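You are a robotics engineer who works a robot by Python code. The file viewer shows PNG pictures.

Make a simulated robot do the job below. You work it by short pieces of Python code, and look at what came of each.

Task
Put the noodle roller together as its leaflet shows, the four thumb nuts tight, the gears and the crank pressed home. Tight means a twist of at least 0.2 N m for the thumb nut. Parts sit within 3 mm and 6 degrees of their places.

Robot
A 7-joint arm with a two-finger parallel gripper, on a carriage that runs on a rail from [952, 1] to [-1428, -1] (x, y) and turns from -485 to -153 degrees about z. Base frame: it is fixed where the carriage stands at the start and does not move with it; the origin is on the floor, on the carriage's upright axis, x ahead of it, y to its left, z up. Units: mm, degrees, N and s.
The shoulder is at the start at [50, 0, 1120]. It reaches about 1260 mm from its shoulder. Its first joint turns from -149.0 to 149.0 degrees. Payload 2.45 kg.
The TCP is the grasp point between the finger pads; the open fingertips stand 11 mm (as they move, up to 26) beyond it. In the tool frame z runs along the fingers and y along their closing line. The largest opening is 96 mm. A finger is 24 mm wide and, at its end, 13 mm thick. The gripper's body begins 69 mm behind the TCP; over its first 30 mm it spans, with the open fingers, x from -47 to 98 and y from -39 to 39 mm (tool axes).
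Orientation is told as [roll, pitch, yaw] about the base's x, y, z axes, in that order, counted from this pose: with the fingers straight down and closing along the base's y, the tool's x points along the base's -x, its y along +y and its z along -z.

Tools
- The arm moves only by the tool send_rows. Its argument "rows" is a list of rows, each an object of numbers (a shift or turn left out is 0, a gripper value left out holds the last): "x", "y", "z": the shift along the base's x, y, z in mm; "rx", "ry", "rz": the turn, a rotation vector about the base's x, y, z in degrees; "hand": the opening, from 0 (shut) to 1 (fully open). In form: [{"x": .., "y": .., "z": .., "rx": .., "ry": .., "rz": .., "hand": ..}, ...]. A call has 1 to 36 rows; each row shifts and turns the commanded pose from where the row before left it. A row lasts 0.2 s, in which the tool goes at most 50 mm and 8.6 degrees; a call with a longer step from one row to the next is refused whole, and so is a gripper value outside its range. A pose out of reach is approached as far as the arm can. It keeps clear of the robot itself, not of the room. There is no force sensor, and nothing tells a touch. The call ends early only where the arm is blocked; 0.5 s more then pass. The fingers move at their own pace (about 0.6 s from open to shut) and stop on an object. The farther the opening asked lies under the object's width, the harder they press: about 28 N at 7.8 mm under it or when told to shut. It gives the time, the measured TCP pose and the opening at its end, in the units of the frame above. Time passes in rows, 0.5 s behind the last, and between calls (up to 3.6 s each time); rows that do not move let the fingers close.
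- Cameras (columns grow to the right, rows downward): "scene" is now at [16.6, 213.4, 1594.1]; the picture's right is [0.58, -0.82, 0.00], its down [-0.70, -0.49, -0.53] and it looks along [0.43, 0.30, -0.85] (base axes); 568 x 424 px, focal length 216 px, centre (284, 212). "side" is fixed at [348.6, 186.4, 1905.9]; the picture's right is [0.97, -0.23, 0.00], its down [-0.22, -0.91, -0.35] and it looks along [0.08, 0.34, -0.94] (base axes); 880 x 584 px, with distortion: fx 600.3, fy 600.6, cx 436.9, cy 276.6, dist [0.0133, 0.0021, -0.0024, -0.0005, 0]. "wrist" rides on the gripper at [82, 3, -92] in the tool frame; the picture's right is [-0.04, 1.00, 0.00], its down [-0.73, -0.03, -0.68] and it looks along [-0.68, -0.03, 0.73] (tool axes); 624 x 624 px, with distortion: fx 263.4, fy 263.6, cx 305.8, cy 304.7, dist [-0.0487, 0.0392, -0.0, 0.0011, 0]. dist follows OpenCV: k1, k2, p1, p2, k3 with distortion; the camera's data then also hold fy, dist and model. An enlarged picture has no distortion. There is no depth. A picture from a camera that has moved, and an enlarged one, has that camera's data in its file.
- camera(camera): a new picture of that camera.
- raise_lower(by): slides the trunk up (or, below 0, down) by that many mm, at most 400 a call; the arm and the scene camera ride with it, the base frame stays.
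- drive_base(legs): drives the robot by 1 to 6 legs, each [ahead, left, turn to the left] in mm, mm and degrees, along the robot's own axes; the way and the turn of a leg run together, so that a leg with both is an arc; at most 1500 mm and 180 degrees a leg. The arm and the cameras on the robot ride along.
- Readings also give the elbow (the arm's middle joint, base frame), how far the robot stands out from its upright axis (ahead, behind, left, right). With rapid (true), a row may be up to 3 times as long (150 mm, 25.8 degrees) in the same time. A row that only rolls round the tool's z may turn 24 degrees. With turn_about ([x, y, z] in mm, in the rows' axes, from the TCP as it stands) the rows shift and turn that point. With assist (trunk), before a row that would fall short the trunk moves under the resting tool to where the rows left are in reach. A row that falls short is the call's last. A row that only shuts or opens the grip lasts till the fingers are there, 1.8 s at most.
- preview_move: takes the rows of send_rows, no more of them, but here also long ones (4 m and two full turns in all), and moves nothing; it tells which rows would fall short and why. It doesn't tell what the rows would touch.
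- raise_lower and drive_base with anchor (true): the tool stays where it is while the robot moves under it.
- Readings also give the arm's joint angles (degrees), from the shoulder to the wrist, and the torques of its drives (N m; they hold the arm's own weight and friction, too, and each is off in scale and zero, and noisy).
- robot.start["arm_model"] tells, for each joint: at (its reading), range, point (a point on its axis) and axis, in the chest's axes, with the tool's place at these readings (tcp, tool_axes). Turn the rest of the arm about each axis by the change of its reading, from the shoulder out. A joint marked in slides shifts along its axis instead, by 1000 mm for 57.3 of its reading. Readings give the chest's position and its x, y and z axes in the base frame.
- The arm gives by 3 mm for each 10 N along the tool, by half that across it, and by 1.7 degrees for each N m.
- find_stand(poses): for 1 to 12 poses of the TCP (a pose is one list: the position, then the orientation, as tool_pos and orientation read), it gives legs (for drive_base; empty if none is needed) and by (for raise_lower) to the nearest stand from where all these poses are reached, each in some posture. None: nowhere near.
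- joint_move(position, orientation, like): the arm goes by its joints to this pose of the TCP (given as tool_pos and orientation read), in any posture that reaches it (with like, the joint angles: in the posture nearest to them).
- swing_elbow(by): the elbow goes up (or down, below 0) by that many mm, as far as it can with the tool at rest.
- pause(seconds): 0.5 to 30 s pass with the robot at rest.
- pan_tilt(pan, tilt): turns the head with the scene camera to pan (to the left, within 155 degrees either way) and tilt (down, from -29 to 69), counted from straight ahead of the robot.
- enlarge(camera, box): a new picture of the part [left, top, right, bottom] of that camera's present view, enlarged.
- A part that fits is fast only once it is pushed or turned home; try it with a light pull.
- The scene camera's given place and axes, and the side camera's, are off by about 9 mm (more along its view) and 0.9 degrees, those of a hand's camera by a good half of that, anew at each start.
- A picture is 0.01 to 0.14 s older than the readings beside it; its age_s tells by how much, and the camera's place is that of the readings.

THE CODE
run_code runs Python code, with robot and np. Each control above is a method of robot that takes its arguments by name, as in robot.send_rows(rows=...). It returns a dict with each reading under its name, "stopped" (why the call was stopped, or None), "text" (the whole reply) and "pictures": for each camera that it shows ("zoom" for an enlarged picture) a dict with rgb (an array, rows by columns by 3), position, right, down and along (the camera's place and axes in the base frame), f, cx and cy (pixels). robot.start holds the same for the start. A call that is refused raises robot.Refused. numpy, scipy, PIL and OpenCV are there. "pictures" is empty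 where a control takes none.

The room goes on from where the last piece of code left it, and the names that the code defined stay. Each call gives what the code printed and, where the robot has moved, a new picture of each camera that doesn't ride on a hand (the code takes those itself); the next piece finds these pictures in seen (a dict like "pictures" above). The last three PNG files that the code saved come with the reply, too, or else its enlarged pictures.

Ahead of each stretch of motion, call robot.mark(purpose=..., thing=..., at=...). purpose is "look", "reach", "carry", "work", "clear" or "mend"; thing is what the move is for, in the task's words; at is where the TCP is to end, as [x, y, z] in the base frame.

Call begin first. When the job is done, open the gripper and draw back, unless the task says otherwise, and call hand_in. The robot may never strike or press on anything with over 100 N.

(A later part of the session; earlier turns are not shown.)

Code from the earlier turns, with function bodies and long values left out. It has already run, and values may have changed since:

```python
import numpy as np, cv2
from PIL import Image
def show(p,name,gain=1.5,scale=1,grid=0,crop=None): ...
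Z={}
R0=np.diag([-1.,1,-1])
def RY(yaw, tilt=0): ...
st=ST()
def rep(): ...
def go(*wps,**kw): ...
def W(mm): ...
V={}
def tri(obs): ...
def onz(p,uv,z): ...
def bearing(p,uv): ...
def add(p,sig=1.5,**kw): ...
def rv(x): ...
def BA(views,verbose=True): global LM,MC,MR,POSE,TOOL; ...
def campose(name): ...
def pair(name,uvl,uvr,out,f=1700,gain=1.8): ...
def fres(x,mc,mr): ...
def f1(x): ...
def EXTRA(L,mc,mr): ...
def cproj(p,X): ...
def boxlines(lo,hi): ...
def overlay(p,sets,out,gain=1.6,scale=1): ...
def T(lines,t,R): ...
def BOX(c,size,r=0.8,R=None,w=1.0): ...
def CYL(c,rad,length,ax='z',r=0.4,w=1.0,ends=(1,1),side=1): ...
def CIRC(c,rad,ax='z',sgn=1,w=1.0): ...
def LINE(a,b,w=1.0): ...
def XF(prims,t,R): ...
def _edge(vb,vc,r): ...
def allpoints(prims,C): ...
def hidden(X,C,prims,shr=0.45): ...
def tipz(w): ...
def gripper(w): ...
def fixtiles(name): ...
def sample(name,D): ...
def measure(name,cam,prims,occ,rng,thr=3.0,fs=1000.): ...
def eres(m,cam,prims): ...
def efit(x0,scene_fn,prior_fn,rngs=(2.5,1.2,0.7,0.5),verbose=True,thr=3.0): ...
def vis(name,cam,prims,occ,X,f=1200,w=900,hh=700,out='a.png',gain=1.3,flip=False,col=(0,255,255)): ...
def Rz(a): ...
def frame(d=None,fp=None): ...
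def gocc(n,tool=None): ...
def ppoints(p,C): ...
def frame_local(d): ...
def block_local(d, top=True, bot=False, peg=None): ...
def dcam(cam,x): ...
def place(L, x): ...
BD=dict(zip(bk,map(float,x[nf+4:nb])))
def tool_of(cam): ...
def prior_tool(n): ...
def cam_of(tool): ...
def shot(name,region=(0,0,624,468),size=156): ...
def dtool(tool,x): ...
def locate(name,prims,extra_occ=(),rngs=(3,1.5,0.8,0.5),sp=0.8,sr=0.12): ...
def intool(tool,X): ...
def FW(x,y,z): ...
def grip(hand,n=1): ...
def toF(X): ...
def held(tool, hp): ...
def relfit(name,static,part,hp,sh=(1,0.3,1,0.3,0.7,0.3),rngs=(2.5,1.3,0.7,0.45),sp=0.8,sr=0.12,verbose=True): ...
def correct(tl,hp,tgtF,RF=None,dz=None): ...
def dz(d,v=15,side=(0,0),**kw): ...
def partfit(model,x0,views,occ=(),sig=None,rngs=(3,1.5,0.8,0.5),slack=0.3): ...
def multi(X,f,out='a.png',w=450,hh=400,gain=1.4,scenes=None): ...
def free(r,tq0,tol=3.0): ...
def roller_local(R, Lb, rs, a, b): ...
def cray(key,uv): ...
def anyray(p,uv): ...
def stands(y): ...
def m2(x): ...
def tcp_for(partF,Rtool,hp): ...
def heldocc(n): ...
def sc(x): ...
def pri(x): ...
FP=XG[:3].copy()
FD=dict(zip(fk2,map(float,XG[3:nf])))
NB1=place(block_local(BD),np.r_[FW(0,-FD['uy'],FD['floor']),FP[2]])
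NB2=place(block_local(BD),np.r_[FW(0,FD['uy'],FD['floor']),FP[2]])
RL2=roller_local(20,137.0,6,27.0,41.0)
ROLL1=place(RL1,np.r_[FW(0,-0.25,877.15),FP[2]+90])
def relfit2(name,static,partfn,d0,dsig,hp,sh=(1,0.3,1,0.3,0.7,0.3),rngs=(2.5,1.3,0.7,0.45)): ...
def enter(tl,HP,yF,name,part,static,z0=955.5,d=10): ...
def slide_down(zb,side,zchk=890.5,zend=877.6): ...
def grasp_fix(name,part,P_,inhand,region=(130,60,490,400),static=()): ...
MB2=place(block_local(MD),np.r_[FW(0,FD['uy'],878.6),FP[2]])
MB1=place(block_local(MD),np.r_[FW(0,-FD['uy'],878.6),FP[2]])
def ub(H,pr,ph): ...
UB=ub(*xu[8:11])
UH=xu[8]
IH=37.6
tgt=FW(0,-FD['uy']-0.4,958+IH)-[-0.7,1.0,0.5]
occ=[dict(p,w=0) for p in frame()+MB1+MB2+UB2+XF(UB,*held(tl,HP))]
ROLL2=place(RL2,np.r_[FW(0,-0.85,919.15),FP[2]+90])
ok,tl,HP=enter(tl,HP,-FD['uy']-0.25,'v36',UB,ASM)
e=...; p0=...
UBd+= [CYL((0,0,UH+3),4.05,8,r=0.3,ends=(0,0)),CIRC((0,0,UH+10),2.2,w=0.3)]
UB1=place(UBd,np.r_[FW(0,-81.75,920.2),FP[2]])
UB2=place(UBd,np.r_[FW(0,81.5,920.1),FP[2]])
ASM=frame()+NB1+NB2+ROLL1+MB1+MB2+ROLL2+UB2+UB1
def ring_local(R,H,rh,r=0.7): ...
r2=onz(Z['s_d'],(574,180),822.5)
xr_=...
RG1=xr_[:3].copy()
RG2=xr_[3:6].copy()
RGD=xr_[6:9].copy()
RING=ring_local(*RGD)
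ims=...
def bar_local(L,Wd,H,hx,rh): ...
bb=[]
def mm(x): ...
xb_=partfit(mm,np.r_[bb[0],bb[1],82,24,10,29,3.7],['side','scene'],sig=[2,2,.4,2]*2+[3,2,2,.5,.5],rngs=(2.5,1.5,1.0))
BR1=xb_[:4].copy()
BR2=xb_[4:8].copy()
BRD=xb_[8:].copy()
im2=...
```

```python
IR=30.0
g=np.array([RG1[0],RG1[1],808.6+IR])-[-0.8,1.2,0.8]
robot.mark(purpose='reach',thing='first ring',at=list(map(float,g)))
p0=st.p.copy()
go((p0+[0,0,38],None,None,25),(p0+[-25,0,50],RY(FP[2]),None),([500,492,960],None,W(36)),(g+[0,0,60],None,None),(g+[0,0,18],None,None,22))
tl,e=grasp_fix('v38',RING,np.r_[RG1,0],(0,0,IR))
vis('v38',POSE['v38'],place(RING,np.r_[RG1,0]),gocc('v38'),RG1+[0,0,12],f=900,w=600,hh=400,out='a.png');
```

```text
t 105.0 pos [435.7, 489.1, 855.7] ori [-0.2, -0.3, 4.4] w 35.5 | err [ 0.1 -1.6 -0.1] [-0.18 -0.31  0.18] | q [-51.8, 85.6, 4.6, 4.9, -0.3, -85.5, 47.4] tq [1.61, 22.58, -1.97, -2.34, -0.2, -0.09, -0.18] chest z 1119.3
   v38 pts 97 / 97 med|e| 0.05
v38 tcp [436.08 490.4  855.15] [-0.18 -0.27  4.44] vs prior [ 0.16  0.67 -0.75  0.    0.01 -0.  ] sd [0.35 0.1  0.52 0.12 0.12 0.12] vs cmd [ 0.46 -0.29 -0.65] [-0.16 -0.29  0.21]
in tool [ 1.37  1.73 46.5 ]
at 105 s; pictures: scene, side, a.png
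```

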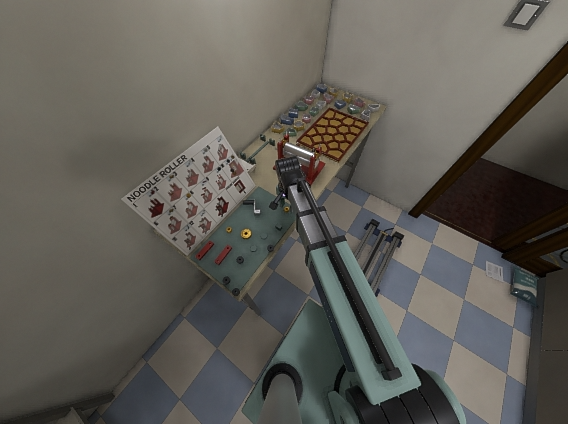

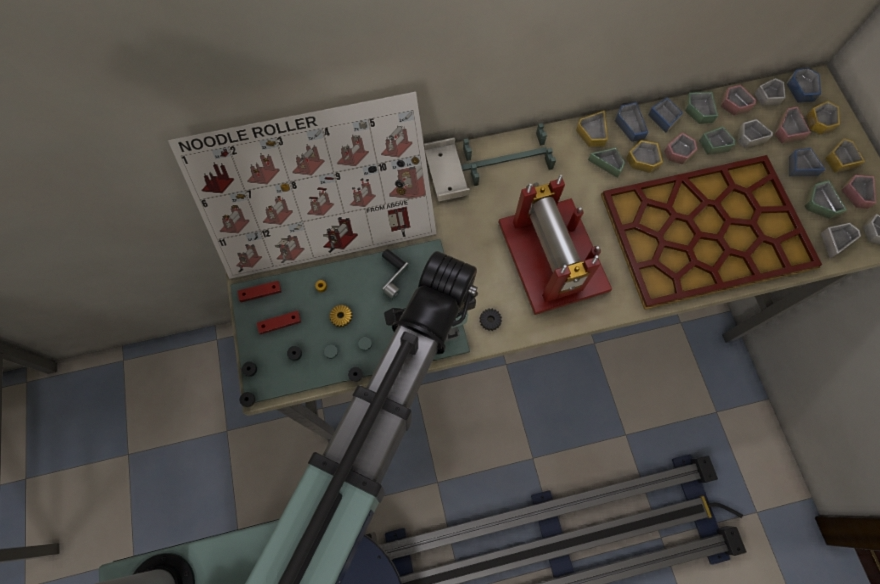

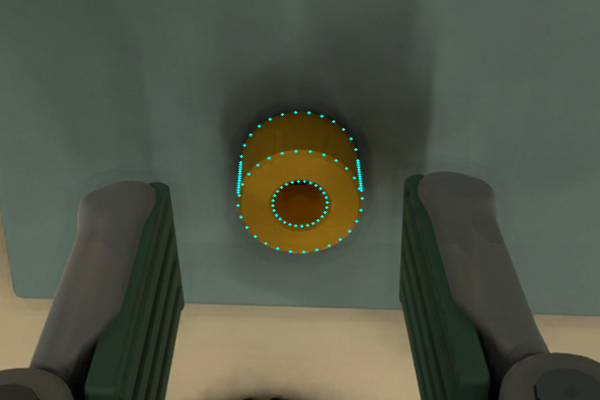

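```python
go((st.p+e*[1,1,0.4],None,W(31)),(st.p+e,None,None),v=10,quiet=True); grip(0)
HP=(np.array([0,0,IR]),R0.T.copy())
tgt=FW(0,-81.75,953+IR)-[-1.2,0.9,0.7]
robot.mark(purpose='carry',thing='first ring',at=list(map(float,FW(0,-81.75,968))))
p0=st.p.copy()
go((p0+[0,0,45],None,None,30),([510,494,990],None,None),([605,499,1022],None,None),([tgt[0]-6,tgt[1],1020],None,None),(tgt,None,None,20))
shot('v39',(100,40,624,420))
tl,HP=relfit('v39',ASM,RING,HP,sh=(1,.3,.7,.3,.5,.01))
vis(*st.scene,held(tl,HP)[0],f=1600,w=600,hh=600,out='a.png');
```

```text
t 106.7 pos [434.3, 492.2, 838.5] ori [-0.1, -0.3, 4.4] w 20.9 | err [ 0.1 -0.1 -0.8] [-0.08 -0.31  0.18] | q [-52.2, 84.1, 4.6, 5.0, -0.3, -84.1, 47.7] tq [1.86, 22.25, -2.73, -2.72, -0.25, -0.05, -0.14] chest z 1119.3
t 109.7 pos [671.5, 504.2, 983.9] ori [-0.2, -0.3, 4.4] w 20.9 | err [-1.6  0.9  1.6] [-0.18 -0.31  0.18] | q [-39.1, 95.7, 9.7, 10.0, -0.3, -95.6, 34.6] tq [1.29, 29.31, 3.53, 3.15, -0.22, 0.05, -0.09] chest z 1119.3
   v39 pts 1408 / 1497 med|e| 0.14
v39 tcp [671.48 504.26 983.47] [-0.06 -0.31  4.48] vs prior [ 0.34 -0.38 -0.25  0.1  -0.05  0.06] vs cmd [-1.61  0.98  1.17] [-0.03 -0.32  0.26]
  in hand [-0.26 -0.17 29.83] change [-0.26 -0.17 -0.17 -0.07 -0.16 -0.  ] sd [0.1  0.04 0.1  0.03 0.05 0.03 0.38 0.1  0.5  0.29 0.45 0.01]
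  part in frame [  0.02 -81.83 953.65] [ 0.02 -0.47  0.26]
at 110 s; pictures: scene, side, a.png
```

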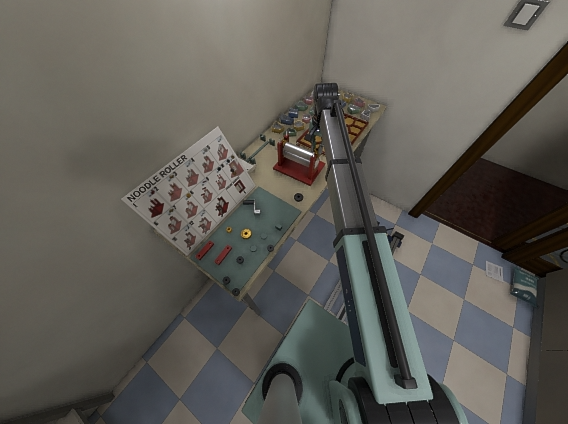

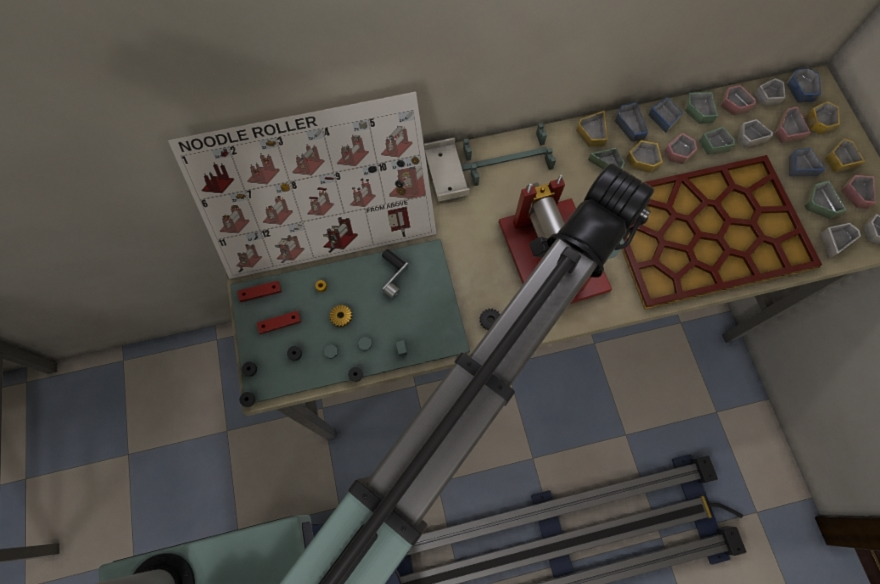

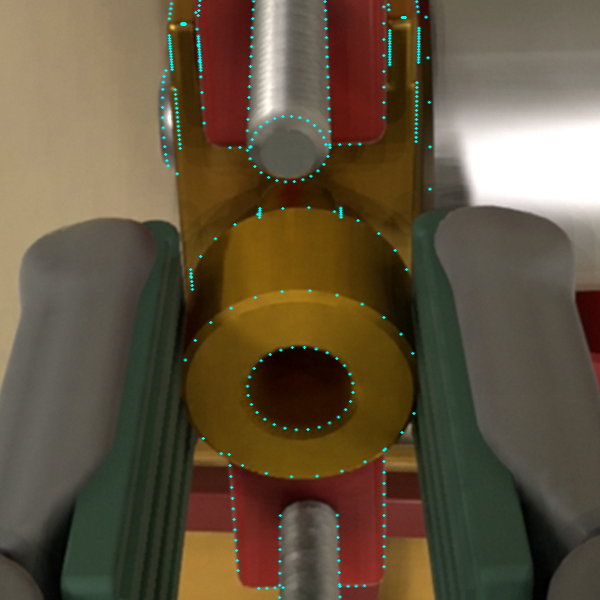

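```python
tq0=st.last['joint torques'][1]
r=dz(-15.6,v=5,side=(0,0.1))
shot('v40',(130,60,490,400)); tl,HP=relfit('v40',ASM,RING,HP,sh=(.5,.3,1,.3,1,.01))
vis(*st.scene,held(tl,HP)[0],f=1400,w=500,hh=500,out='a.png');
```

```text
t 110.9 pos [672.6, 502.9, 969.7] ori [-0.2, -0.3, 4.4] w 20.9 | err [-0.5 -0.5  3. ] [-0.18 -0.31  0.18] | q [-39.1, 94.7, 9.7, 10.0, -0.3, -94.6, 34.6] tq [1.35, 26.92, 2.97, 2.11, -0.33, 0.02, -0.18] chest z 1119.3
   v40 pts 751 / 840 med|e| 0.12
v40 tcp [672.03 504.04 968.59] [-0.05 -0.24  4.49] vs prior [-0.38  0.61 -0.58  0.12  0.03  0.06] vs cmd [-1.06  0.67  1.89] [-0.03 -0.25  0.27]
  in hand [-0.22 -0.19 29.63] change [ 0.04 -0.02 -0.2  -0.03 -0.55 -0.  ] sd [0.14 0.04 0.16 0.04 0.07 0.04 0.39 0.11 0.49 0.29 0.77 0.01]
  part in frame [  0.47 -82.11 938.96] [ 0.06 -0.95  0.27]
at 111 s; pictures: scene, side, a.png
```

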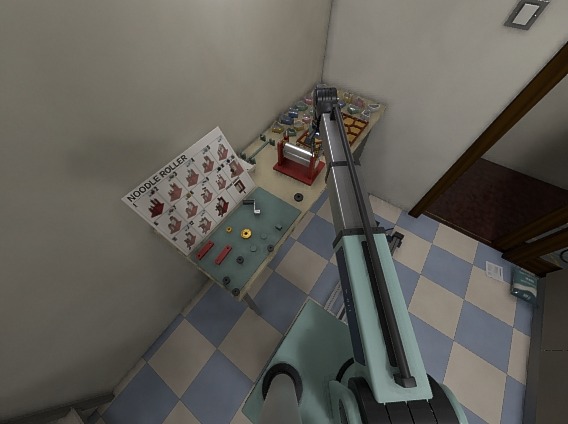

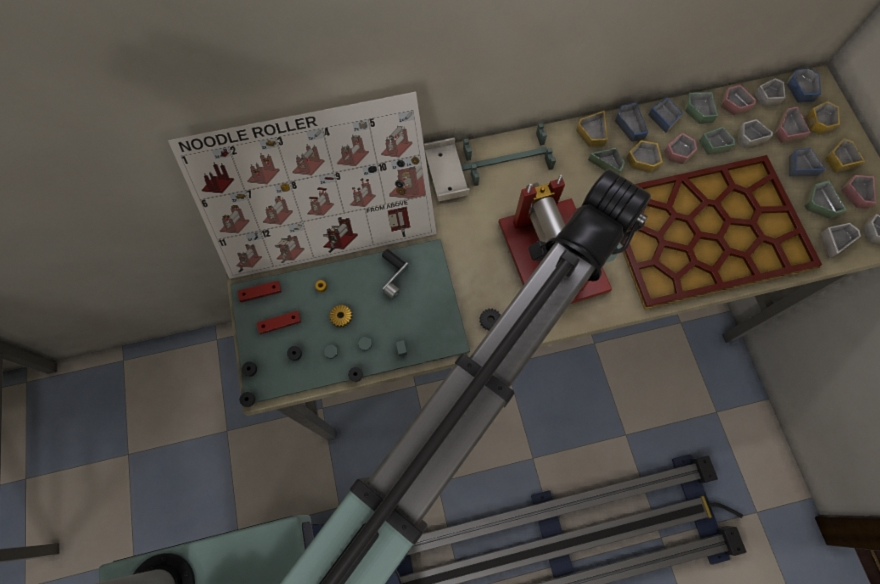

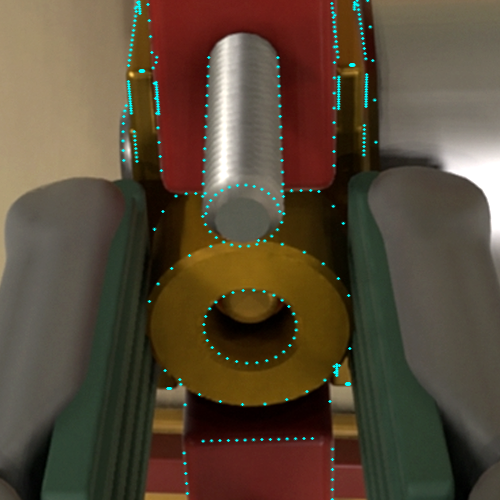

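```python
robot.mark(purpose='clear',thing='first ring',at=list(map(float,FW(0,-81.75,1010))))
grip(W(33))
RN1=place(RING,np.r_[FW(0,-81.9,938.6),0]); ASM=ASM+RN1
g=np.array([RG2[0],RG2[1],808.6+IR])-[0,1.0,0.3]
robot.mark(purpose='reach',thing='second ring',at=list(map(float,g)))
p0=st.p.copy()
go((p0+[0,0,38],None,None,25),(p0+[-25,4,50],None,None),([300,605,950],None,W(36)),(g+[0,0,60],None,None),(g+[0,0,18],None,None,22))
tl,e=grasp_fix('v41',RING,np.r_[RG2,0],(0,0,IR),region=(0,0,624,468))
vis('v41',POSE['v41'],place(RING,np.r_[RG2,0]),gocc('v41'),RG2+[0,0,12],f=700,w=600,hh=400,out='a.png');
```

```text
t 111.7 pos [671.2, 503.7, 966.6] ori [0.3, 0.1, 4.6] w 33.1 | err [-1.9  0.3 -0.1] [0.29 0.12 0.38] | q [-38.9, 94.6, 9.7, 10.0, 0.2, -94.4, 34.5] tq [2.31, 30.29, 2.85, 2.35, -0.2, -0.02, -0.11] chest z 1119.3
t 115.6 pos [218.4, 625.8, 856.2] ori [0.1, -0.2, 4.4] w 36.2 | err [-1.7 -0.5 -0.1] [ 0.11 -0.19  0.18] | q [-75.0, 85.9, 5.3, 5.6, -0.2, -85.9, 70.6] tq [2.22, 23.15, -1.91, -2.06, -0.11, 0.02, -0.18] chest z 1119.3
   v41 pts 97 / 97 med|e| 0.07
v41 tcp [219.47 626.24 856.87] [ 0.08 -0.2   4.42] vs prior [ 1.21  0.01  0.47 -0.   -0.   -0.  ] sd [0.36 0.1  0.54 0.12 0.12 0.12] vs cmd [-0.61 -0.06  0.57] [ 0.1  -0.19  0.19]
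in tool [-0.52  0.94 48.43]
at 116 s; pictures: scene, side, a.png
```

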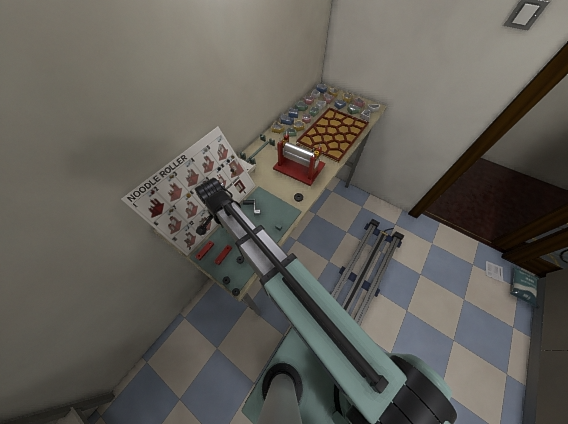

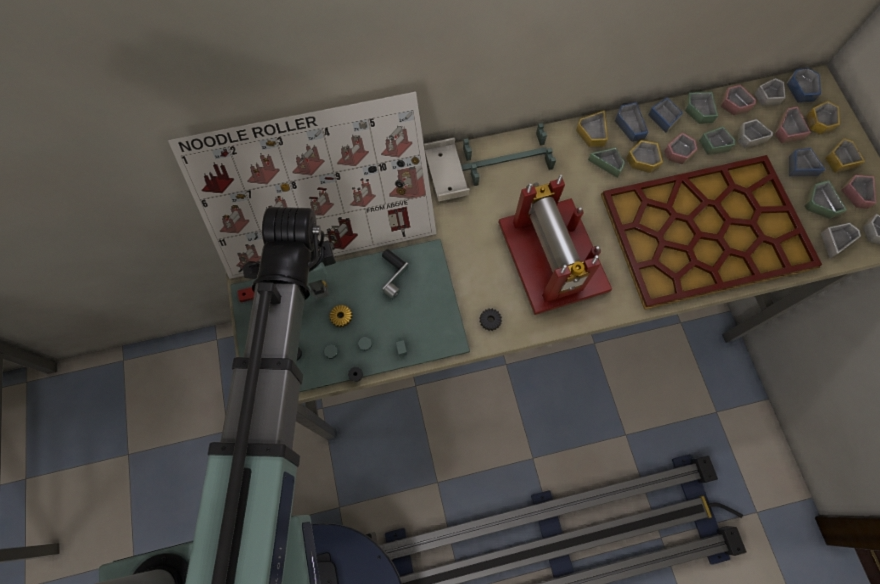

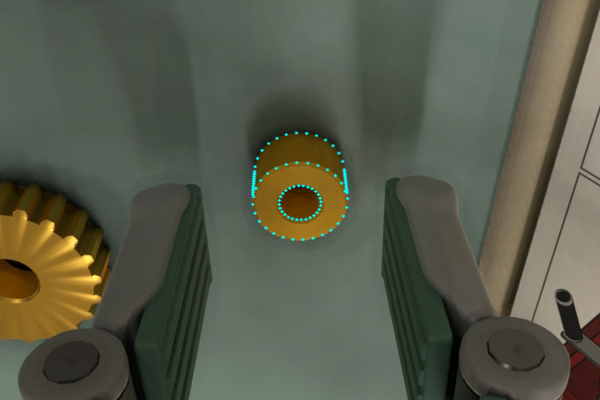

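```python
go((st.p+e*[1,1,0.4],None,W(31)),(st.p+e,None,None),v=10,quiet=True); grip(0)
HP=(np.array([0,0,IR]),R0.T.copy())
tgt=FW(0,81.5,953+IR)-[-1.3,0.6,1.3]
robot.mark(purpose='carry',thing='second ring',at=list(map(float,FW(0,81.5,968))))
p0=st.p.copy()
go((p0+[0,0,45],None,None,30),([340,635,975],None,None),([585,661,1022],None,None),([tgt[0]-6,tgt[1],1020],None,None),(tgt,None,None,20))
shot('v42',(0,40,560,420))
tl,HP=relfit('v42',ASM,RING,HP,sh=(1,.3,.7,.3,.5,.01))
vis(*st.scene,held(tl,HP)[0],f=1400,w=500,hh=500,out='a.png');
```

```text
t 117.9 pos [219.7, 627.6, 839.0] ori [0.1, -0.2, 4.4] w 19.9 | err [-0.9  0.3  1.1] [ 0.11 -0.19  0.18] | q [-74.9, 84.3, 5.4, 5.6, -0.2, -84.3, 70.6] tq [1.78, 23.46, -2.16, -2.67, -0.26, -0.06, -0.14] chest z 1119.3
t 121.8 pos [660.3, 666.7, 981.8] ori [0.1, -0.2, 4.4] w 19.9 | err [-0.9  0.3  0.1] [ 0.11 -0.19  0.18] | q [-47.5, 95.0, 12.7, 12.9, -0.1, -94.8, 43.1] tq [1.2, 33.71, 2.62, 2.66, -0.21, -0.03, -0.16] chest z 1119.3
   v42 pts 1340 / 1495 med|e| 0.14
v42 tcp [660.55 666.62 981.99] [ 0.06 -0.19  4.4 ] vs prior [-0.24 -0.55  0.14 -0.03 -0.01 -0.02] vs cmd [-0.62  0.23  0.29] [ 0.08 -0.18  0.17]
  in hand [ 0.64 -0.13 29.97] change [ 0.64 -0.13 -0.03 -0.02 -0.17 -0.  ] sd [0.09 0.04 0.1  0.03 0.04 0.03 0.38 0.1  0.51 0.29 0.45 0.01]
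  part in frame [  0.11  80.99 952.02] [ 0.08 -0.36  0.17]
at 122 s; pictures: scene, side, a.png
```

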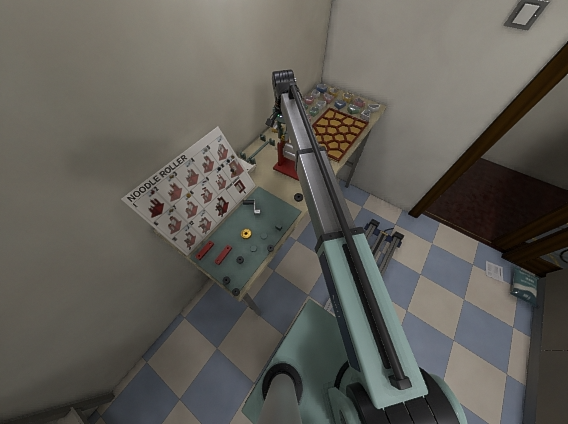

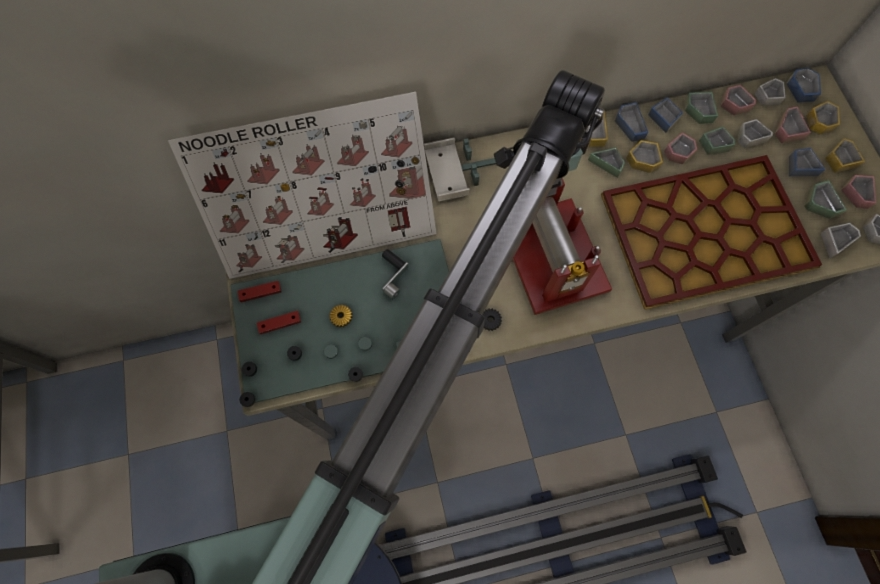

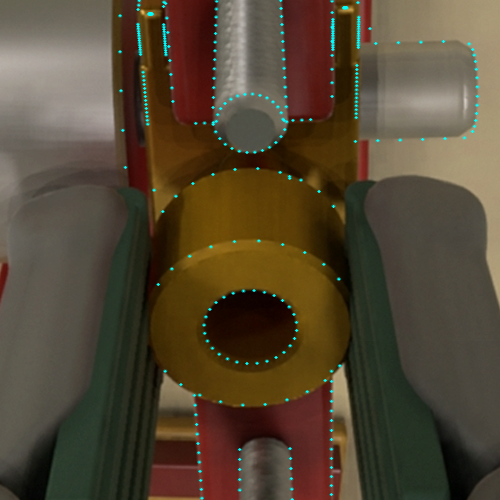

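```python
p0=st.p.copy()
r=go((p0+[-0.15,0.5,-2],None,None,3),(p0+[-0.15,0.5,-13.9],None,None,5),ease=False)
shot('v43',(130,60,490,400)); tl,HP=relfit('v43',ASM,RING,HP,sh=(.5,.3,1,.3,1,.01))
im1=vis(*st.scene,held(tl,HP)[0],f=1200,w=400,hh=500,out='a.png')
if held(tl,HP)[0][2]<939.8 and abs(HP[0][2]-30)<1.2:
    robot.mark(purpose='clear',thing='second ring',at=list(map(float,FW(0,81.5,1010))))
    grip(W(33))
    RN2=place(RING,np.r_[FW(0,81.5,938.6),0]); ASM=ASM+RN2
    BAR=bar_local(*BRD); IB=29.0
    g=np.array([BR1[0],BR1[1],808.7+IB])-[-0.5,0.8,0.3]
    robot.mark(purpose='reach',thing='first bar',at=list(map(float,g)))
    p0=st.p.copy()
    go((p0+[0,0,38],None,None,25),(p0+[-25,-4,50],None,None),([220,590,945],RY(BR1[3]),W(38)),(g+[0,0,60],None,None),(g+[0,0,18],None,None,22))
    tl,e=grasp_fix('v44',BAR,BR1,(0,0,IB),region=(0,0,624,468))
    im2=vis('v44',POSE['v44'],place(BAR,BR1),gocc('v44'),BR1[:3]+[0,0,12],f=700,w=700,hh=500,out=None)
    Image.fromarray(np.hstack([im1,im2])).save('a.png')
```

```text
t 123.1 pos [660.3, 667.3, 968.1] ori [0.1, -0.2, 4.4] w 19.9 | err [-0.7  0.4  0.3] [ 0.11 -0.19  0.18] | q [-47.6, 94.1, 12.7, 12.9, -0.1, -94.0, 43.2] tq [1.81, 32.94, 2.12, 1.62, -0.26, -0.05, -0.13] chest z 1119.3
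   v43 pts 800 / 875 med|e| 0.11
v43 tcp [659.79 667.4  968.78] [ 0.05 -0.17  4.37] vs prior [-0.43 -0.38  0.69 -0.03  0.02 -0.03] vs cmd [-1.23  0.51  0.98] [ 0.06 -0.16  0.14]
  in hand [ 0.69 -0.13 29.72] change [ 0.05 -0.   -0.24 -0.   -0.58 -0.  ] sd [0.13 0.04 0.15 0.03 0.07 0.03 0.41 0.11 0.5  0.29 0.8  0.01]
  part in frame [ -0.65  81.81 939.05] [ 0.07 -0.92  0.14]
t 123.9 pos [660.2, 667.3, 968.0] ori [0.1, -0.2, 4.4] w 33.3 | err [-0.8  0.4  0.2] [ 0.11 -0.19  0.18] | q [-47.6, 94.1, 12.7, 12.9, -0.1, -93.9, 43.2] tq [1.77, 34.43, 2.52, 2.33, -0.24, -0.03, -0.12] chest z 1119.3
t 128.2 pos [128.5, 574.8, 856.9] ori [-0.1, 0.1, 4.3] w 37.3 | err [-1.6  1.5  1.5] [-0.11  0.09  0.2 ] | q [-82.2, 85.4, 3.4, 3.6, 0.1, -85.5, 77.9] tq [2.67, 20.42, -1.9, -2.05, -0.17, 0.06, -0.16] chest z 1119.3
   v44 pts 118 / 154 med|e| 0.07
v44 tcp [129.   574.55 856.6 ] [-0.12  0.11  4.29] vs prior [ 0.43 -0.33  0.08 -0.    0.   -0.  ] sd [0.15 0.11 0.26 0.12 0.12 0.1 ] vs cmd [-1.13  1.22  1.2 ] [-0.13  0.1   0.19]
in tool [-0.69 -0.37 47.92]
at 128 s; pictures: scene, side, a.png
```

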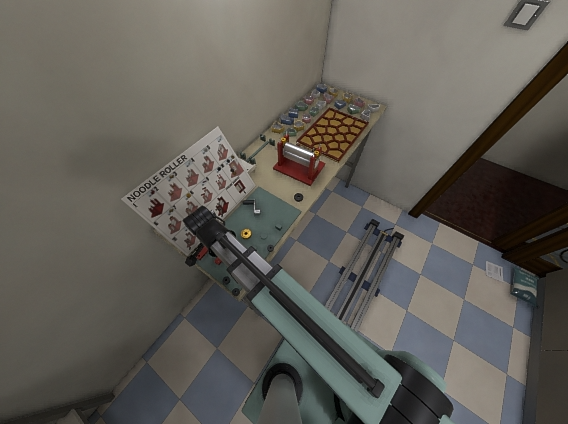

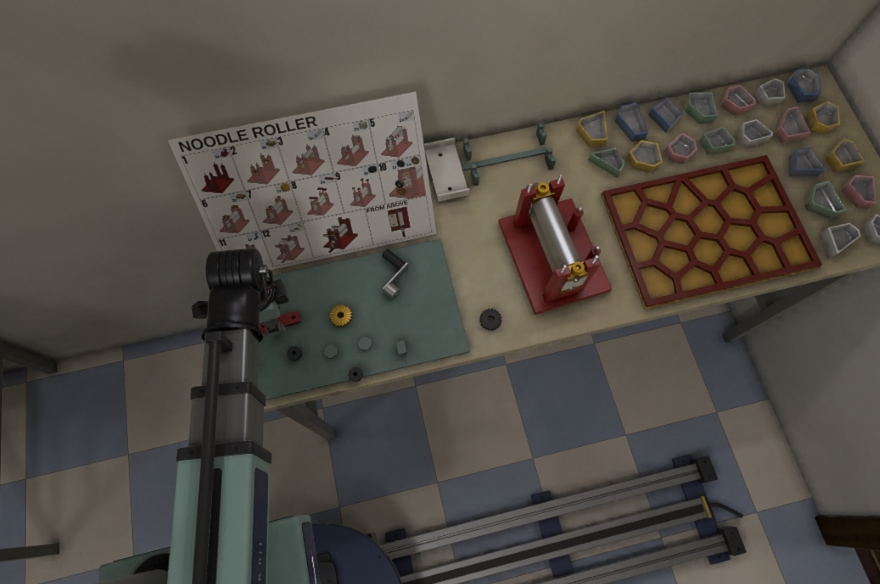

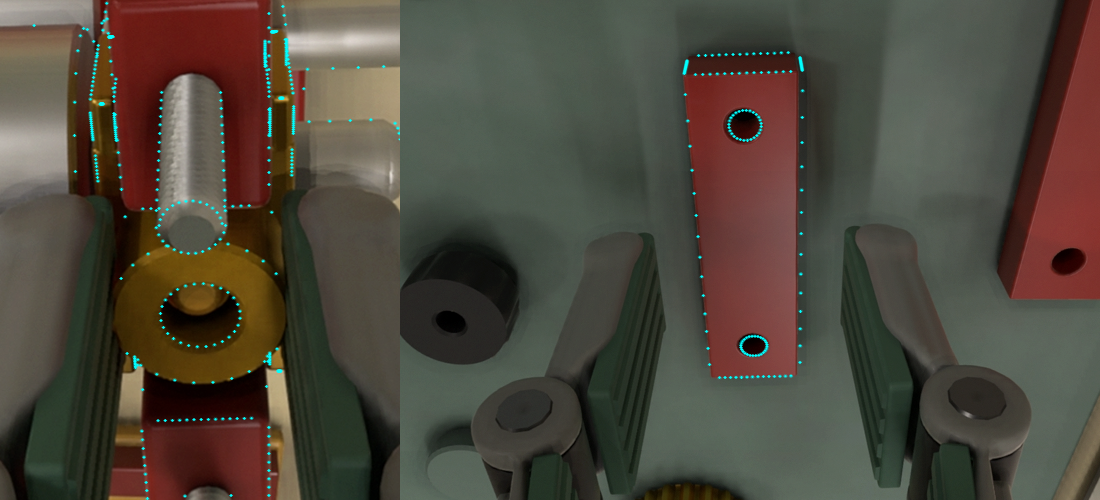

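```python
def mm(x): return place(bar_local(*x[8:13]),x[:4])+place(bar_local(*x[8:13]),x[4:8])
xb_=partfit(mm,np.r_[BR1,BR2,79.4,21.6,11,29,3.6],['v44','v41','side','scene'],sig=[2,2,.4,2]*2+[3,2,2,.2,.5],rngs=(1.2,0.7,0.5),slack=0.6)
BR1=xb_[:4].copy(); BR2=xb_[4:8].copy(); BRD=xb_[8:].copy(); BAR=bar_local(*BRD)
s_=st.scenes[0]
im1=vis(*s_,BR1[:3]+[-29,0,8],f=2500,w=550,hh=550,out=None); im2=vis(*s_,BR1[:3]+[29,2,11],f=3000,w=550,hh=550,out=None)
Image.fromarray(np.hstack([im1,im2])).save('a.png')
tl=locate('v44',place(BAR,BR1),sp=1.2); d=intool(tl,BR1); e=tl[1]@(d-[0,0,IB]); print(d)
```

```text
v44 pts 336 / 336 med|e| 0.06
   v41 pts 136 / 150 med|e| 0.07
   side pts 364 / 364 med|e| 0.45
   scene pts 364 / 364 med|e| 0.23
fit [129.81 574.1  808.6    4.15 102.18 644.74 808.62   1.88  79.49  21.91  10.94  28.83   3.58] sd [0.34 0.34 0.26 0.1  0.34 0.36 0.27 0.11 0.14 0.09 0.21 0.06 0.03] slack [ 0.   0.3  0.1 -0.4 -0.2  0.3  0.4 -0.2 -0.1  0.   0.1  0.1]
   v44 pts 154 / 154 med|e| 0.05
v44 tcp [129.08 574.88 856.65] [-0.12  0.11  4.31] vs prior [ 0.5  -0.    0.14 -0.    0.01  0.02] sd [0.13 0.1  0.24 0.12 0.11 0.08] vs cmd [-1.06  1.56  1.25] [-0.12  0.11  0.21]
[-0.76584248 -0.73609431 48.05678067]
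at 128 s; pictures: a.png
```

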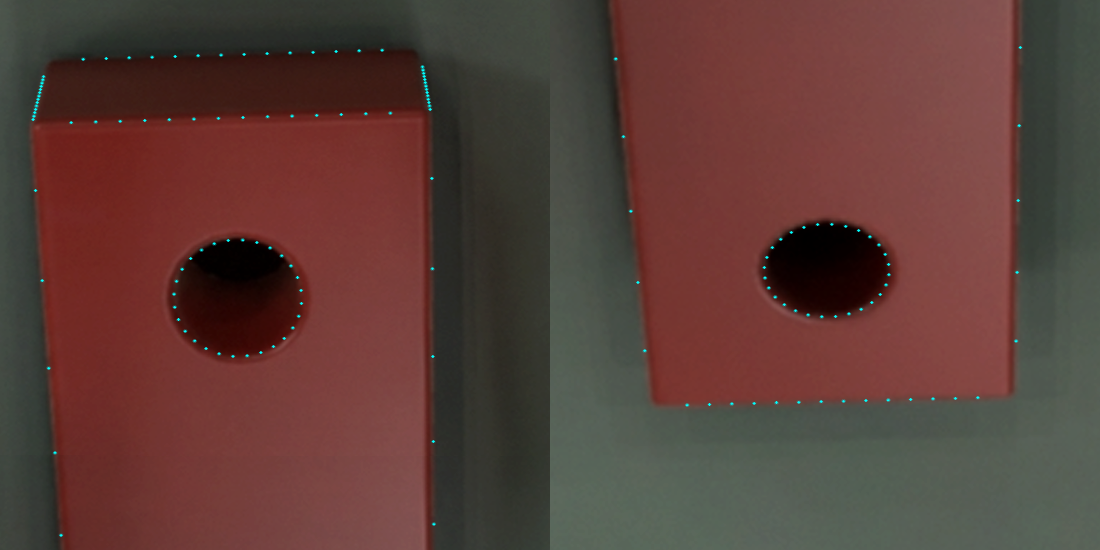

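```python
BRD[3]=29.0; BAR=bar_local(*BRD)
go((st.p+e*[1,1,0.4],None,W(33)),(st.p+e,None,None),v=10,quiet=True); grip(0)
HP=(np.array([0,0,IB]),R0.T.copy())
tgt=FW(0,-FD['uy'],980.5+IB)-[-1.3,0.8,0.9]
robot.mark(purpose='carry',thing='first bar',at=list(map(float,FW(0,-FD['uy'],981))))
p0=st.p.copy()
go((p0+[0,0,45],None,None,30),([280,555,975],None,None),([560,505,1028],RY(FP[2]-0.15),None),([tgt[0]-10,tgt[1],1026],None,None),(tgt,None,None,15))
shot('v45',(100,40,624,420))
tl,HP=relfit('v45',ASM,BAR,HP,sh=(1,.3,.7,.3,.5,.3))
vis(*st.scene,held(tl,HP)[0]+[0,10,0],f=900,w=800,hh=650,out='a.png');
```

```text
t 130.0 pos [128.4, 572.3, 838.0] ori [-0.1, 0.1, 4.3] w 21.9 | err [-2.5 -0.3  1.7] [-0.11  0.09  0.2 ] | q [-82.1, 83.5, 3.4, 3.6, 0.1, -83.6, 77.8] tq [1.6, 20.84, -2.82, -3.39, -0.2, -0.06, -0.13] chest z 1119.3
t 134.4 pos [672.1, 504.2, 1010.5] ori [-0.2, 0.1, 4.3] w 21.9 | err [-1.1  0.9  1.9] [-0.21  0.09  0.23] | q [-39.1, 97.6, 9.9, 10.0, -0.1, -97.8, 34.7] tq [1.81, 29.98, 4.28, 3.87, -0.21, 0.05, -0.12] chest z 1119.3
   v45 pts 1199 / 1324 med|e| 0.15
v45 tcp [ 671.03  504.96 1009.86] [-0.26  0.14  4.21] vs prior [-0.75  0.29 -0.23 -0.1   0.03 -0.11] vs cmd [-2.17  1.63  1.26] [-0.27  0.12  0.14]
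  in hand [ 0.25 -0.17 29.32] change [ 0.25 -0.17  0.32 -0.03 -0.07  0.1 ] sd [0.13 0.12 0.15 0.06 0.04 0.04 0.23 0.07 0.31 0.29 0.26 0.1 ]
  part in frame [ -1.13 -81.22 980.54] [-0.24  0.07 -0.11]
at 134 s; pictures: scene, side, a.png
```

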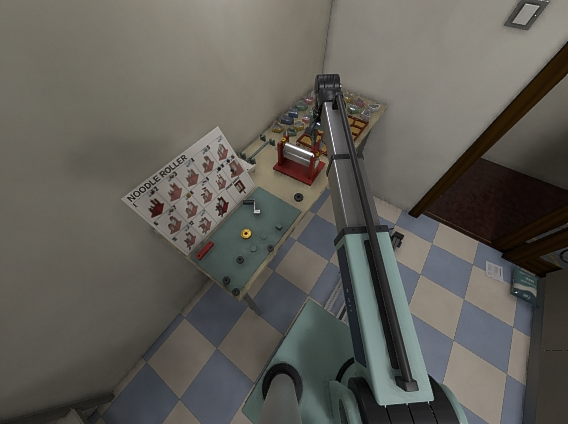

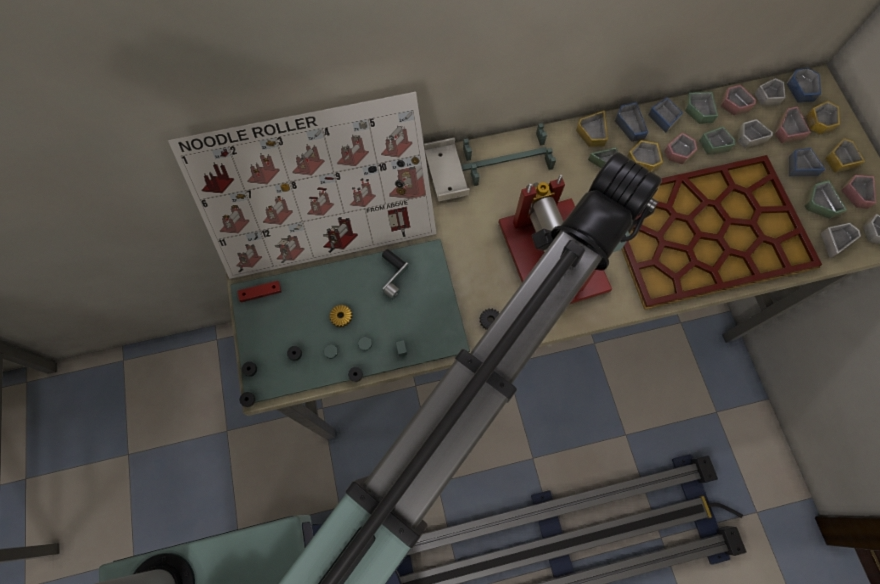

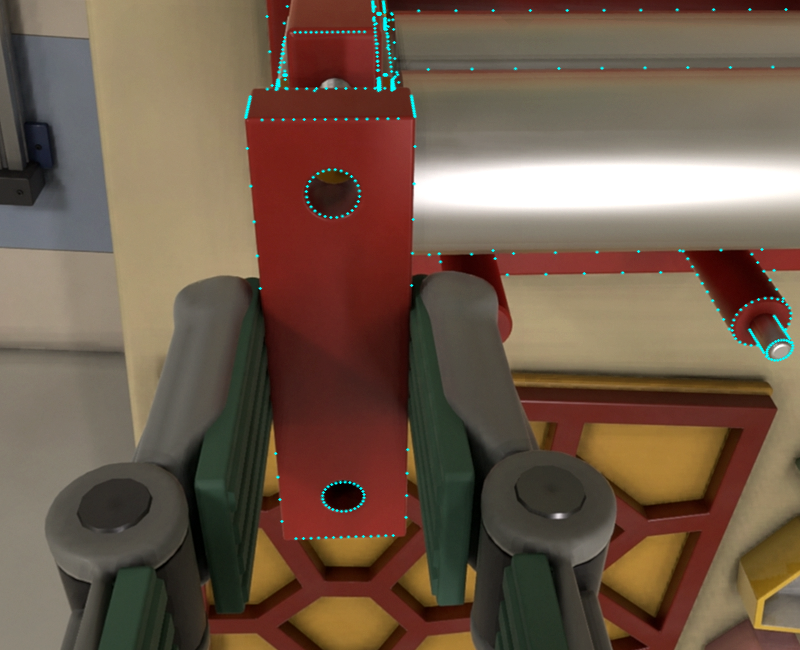

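```python
def bar_on(tl,HP,yF,n1,n2,reg):
    tq0=st.last['joint torques'][1]
    p1,R1=correct(tl,HP,(0,yF,978.2))
    r=go((p1,R1,None,2.5),(p1+[0,0,-8.5],None,None,4),ease=False)
    shot(n1,reg); tl,HP2=relfit(n1,ASM,BAR,HP,sh=(.5,.2,.7,.2,1.5,.2))
    t,R=held(tl,HP2)
    if free(r,tq0) and t[2]<971.2 and abs(HP2[0][2]-HP[0][2])<1:
        e=FW(0,yF,0)-t
        dz(951.6-t[2],v=7,side=e[:2]*0.6)
        shot(n2,reg); tl,HP2=relfit(n2,ASM,BAR,HP2,sh=(.5,.2,.7,.2,1.5,.2))
    vis(*st.scene,held(tl,HP2)[0]+[0,0,5],f=900,w=600,hh=600,out='a.png')
    return tl,HP2
tl,HP=bar_on(tl,HP,-FD['uy'],'v46','v47',(130,40,624,400))
```

```text
t 135.7 pos [673.5, 503.1, 999.2] ori [0.1, -0.3, 4.3] w 21.9 | err [-0.8  0.4  1.4] [-0.12 -0.24  0.12] | q [-39.0, 96.8, 9.8, 9.9, -0.1, -96.5, 34.7] tq [1.61, 30.38, 4.33, 3.49, -0.28, 0.1, -0.16] chest z 1119.3
   v46 pts 1130 / 1223 med|e| 0.12
v46 tcp [672.01 504.23 999.03] [ 0.08 -0.26  4.19] vs prior [-1.11  0.79  0.01 -0.06  0.04 -0.11] vs cmd [-2.32  1.53  1.27] [-0.14 -0.21  0.01]
  in hand [ 0.21 -0.18 29.41] change [-0.04 -0.    0.09 -0.01 -0.17  0.  ] sd [0.12 0.12 0.15 0.06 0.04 0.04 0.22 0.06 0.31 0.19 0.28 0.09]
  part in frame [  0.05 -81.84 969.62] [ 0.12 -0.5  -0.13]
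t 136.8 pos [672.7, 503.4, 983.7] ori [0.2, -0.3, 4.2] w 21.9 | err [-1.6  0.7  4. ] [-0.02 -0.23  0.02] | q [-38.9, 95.6, 9.7, 9.9, 0.0, -95.3, 34.7] tq [3.92, 28.28, 2.13, 1.19, -0.46, -0.31, -0.22] chest z 1119.3
   v47 pts 1074 / 1144 med|e| 0.13
v47 tcp [672.07 503.42 982.6 ] [ 0.17 -0.3   4.27] vs prior [ 0.06 -0.3  -0.46 -0.06 -0.03  0.04] vs cmd [-2.23  0.71  2.86] [-0.05 -0.24  0.08]
  in hand [ 0.22 -0.11 29.31] change [ 0.01  0.06 -0.09  0.02 -0.17 -0.04] sd [0.12 0.07 0.11 0.04 0.04 0.04 0.24 0.07 0.34 0.19 0.33 0.1 ]
  part in frame [  0.06 -82.54 953.28] [ 0.19 -0.71 -0.02]
at 137 s; pictures: scene, side, a.png
```

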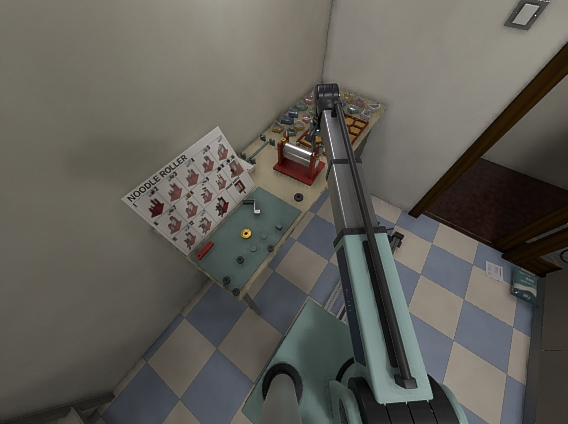

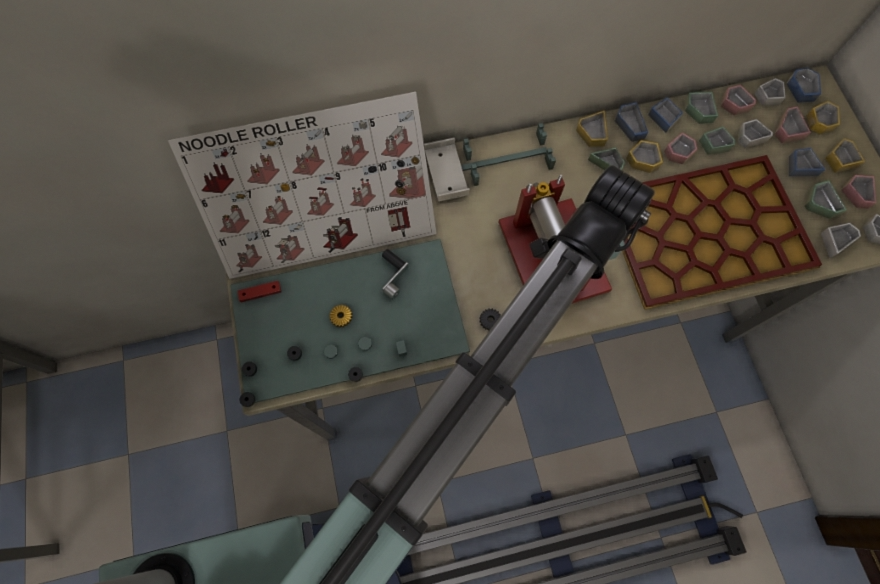

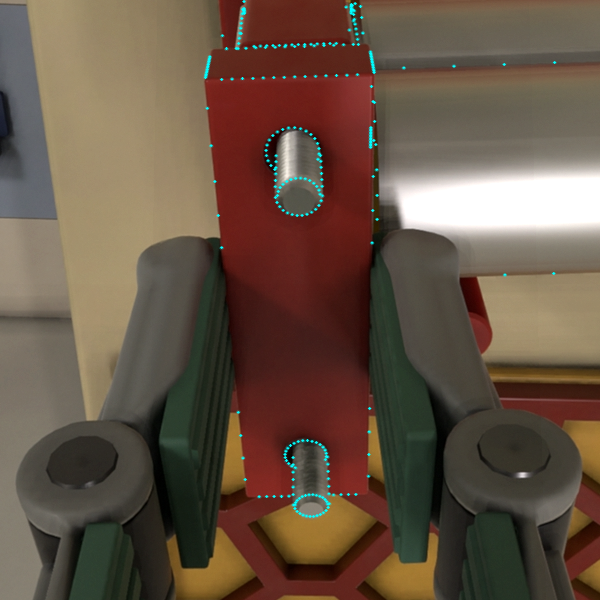

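```python
robot.mark(purpose='clear',thing='first bar',at=list(map(float,FW(0,-FD['uy'],1015))))
grip(W(34))
BA1=place(BAR,np.r_[FW(0,-82.4,953.0),FP[2]]); ASM=ASM+BA1
g=np.array([BR2[0],BR2[1],808.6+IB])-[-1,1,1]
robot.mark(purpose='reach',thing='second bar',at=list(map(float,g)))
p0=st.p.copy()
go((p0+[0,0,26],None,None,22),(p0+[-25,6,36],None,None),([200,620,945],RY(BR2[3]-0.15),W(38)),(g+[0,0,60],None,None),(g+[0,0,18],None,None,22))
tl,e=grasp_fix('v48',BAR,BR2,(0,0,IB),region=(0,0,624,468))
vis('v48',POSE['v48'],place(BAR,BR2),gocc('v48'),BR2[:3]+[0,-10,12],f=500,w=800,hh=500,out='a.png');
```

```text
t 137.6 pos [674.1, 503.0, 980.9] ori [0.2, -0.2, 4.2] w 33.6 | err [-0.2  0.3  1.2] [-0.03 -0.13  0.02] | q [-38.9, 95.5, 9.8, 9.9, 0.1, -95.3, 34.7] tq [1.5, 30.17, 3.22, 2.33, -0.31, 0.04, -0.13] chest z 1119.3
t 142.1 pos [102.1, 644.5, 855.8] ori [0.1, 0.0, 1.7] w 37.7 | err [-1.1  0.8  1.2] [ 0.1   0.   -0.03] | q [-85.4, 85.7, 5.3, 5.4, 0.0, -85.5, 83.8] tq [2.08, 22.93, -1.88, -2.28, -0.15, 0.01, -0.22] chest z 1119.3
   v48 pts 154 / 154 med|e| 0.10
v48 tcp [102.45 643.68 855.17] [0.11 0.01 1.71] vs prior [ 0.35 -0.97 -0.42 -0.01 -0.01  0.  ] sd [0.15 0.1  0.26 0.12 0.11 0.09] vs cmd [-0.73 -0.06  0.57] [ 0.11  0.02 -0.02]
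in tool [ 0.23  0.97 46.55]
at 142 s; pictures: scene, side, a.png
```

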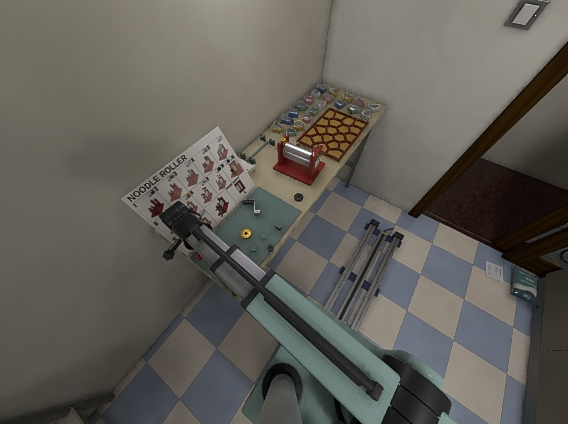

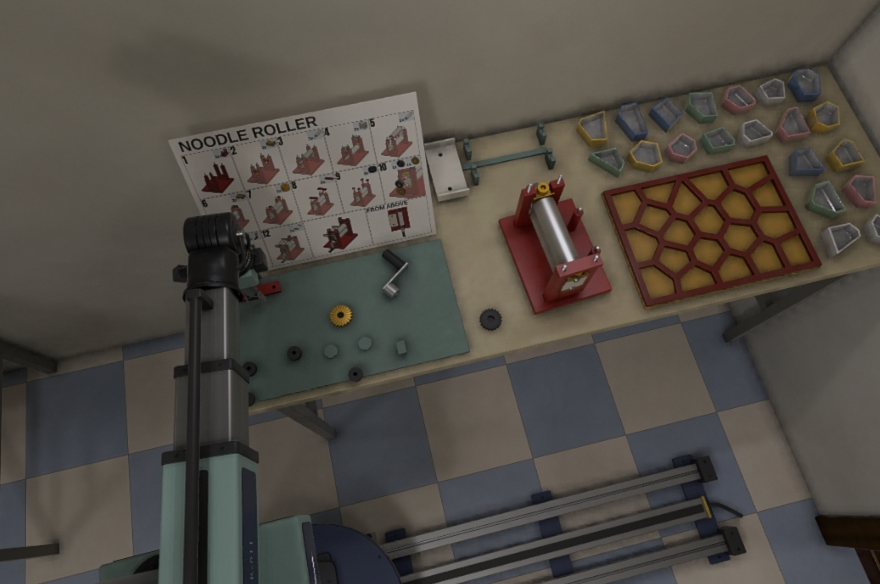

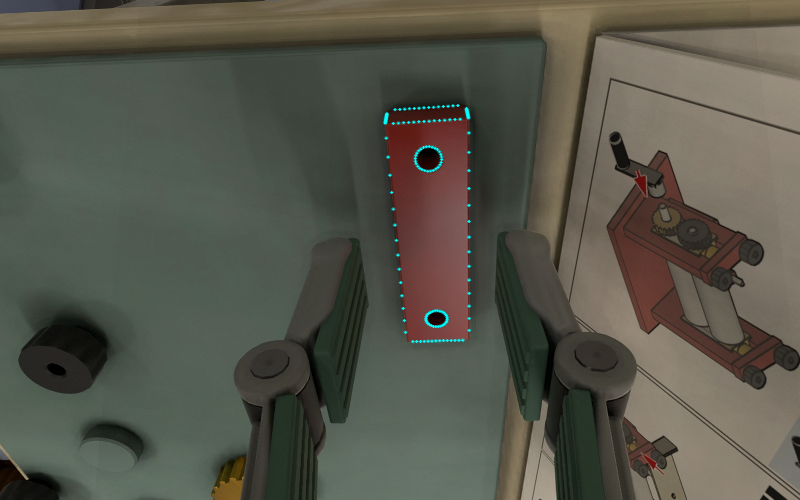

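```python
go((st.p+e*[1,1,0.4],None,W(33)),(st.p+e,None,None),v=10,quiet=True); grip(0)
HP=(np.array([0,0,IB]),R0.T.copy())
tgt=FW(0,FD['uy'],980.5+IB)-[-1.3,0.6,0.9]
robot.mark(purpose='carry',thing='second bar',at=list(map(float,FW(0,FD['uy'],982))))
p0=st.p.copy()
go((p0+[0,0,45],None,None,30),([250,645,975],None,None),([550,660,1028],RY(FP[2]),None),([tgt[0]-10,tgt[1],1026],None,None),(tgt,None,None,15))
shot('v49',(0,40,560,420))
tl,HP=relfit('v49',ASM,BAR,HP,sh=(1,.3,.7,.3,.5,.3))
vis(*st.scene,held(tl,HP)[0]+[0,-10,0],f=700,w=700,hh=550,out='a.png');
```

```text
t 143.7 pos [100.8, 643.2, 837.8] ori [0.1, 0.0, 1.7] w 22.1 | err [-2.1 -1.5  0.7] [ 0.1   0.   -0.03] | q [-85.5, 84.2, 5.4, 5.5, 0.0, -84.1, 83.9] tq [1.11, 23.06, -2.33, -2.9, -0.21, -0.08, -0.14] chest z 1119.3
t 148.0 pos [659.5, 666.4, 1008.5] ori [0.0, 0.2, 4.0] w 22.1 | err [-1.6 -0.3 -0.1] [-0.01  0.2  -0.22] | q [-47.6, 96.7, 12.8, 12.9, 0.1, -96.8, 43.6] tq [2.43, 35.2, 4.33, 3.42, -0.24, 0.05, -0.2] chest z 1119.3
   v49 pts 1225 / 1317 med|e| 0.17
v49 tcp [ 658.1   666.59 1009.53] [-0.    0.16  3.98] vs prior [-1.28 -0.34  0.64 -0.04 -0.01 -0.03] vs cmd [-3.05 -0.1   0.93] [-0.01  0.16 -0.24]
  in hand [-0.42 -0.17 29.57] change [-0.42 -0.17  0.57 -0.02  0.23 -0.12] sd [0.11 0.1  0.12 0.05 0.04 0.03 0.24 0.07 0.32 0.29 0.27 0.1 ]
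  part in frame [ -1.46  81.06 979.95] [ 0.02  0.39 -0.12]
at 148 s; pictures: scene, side, a.png
```

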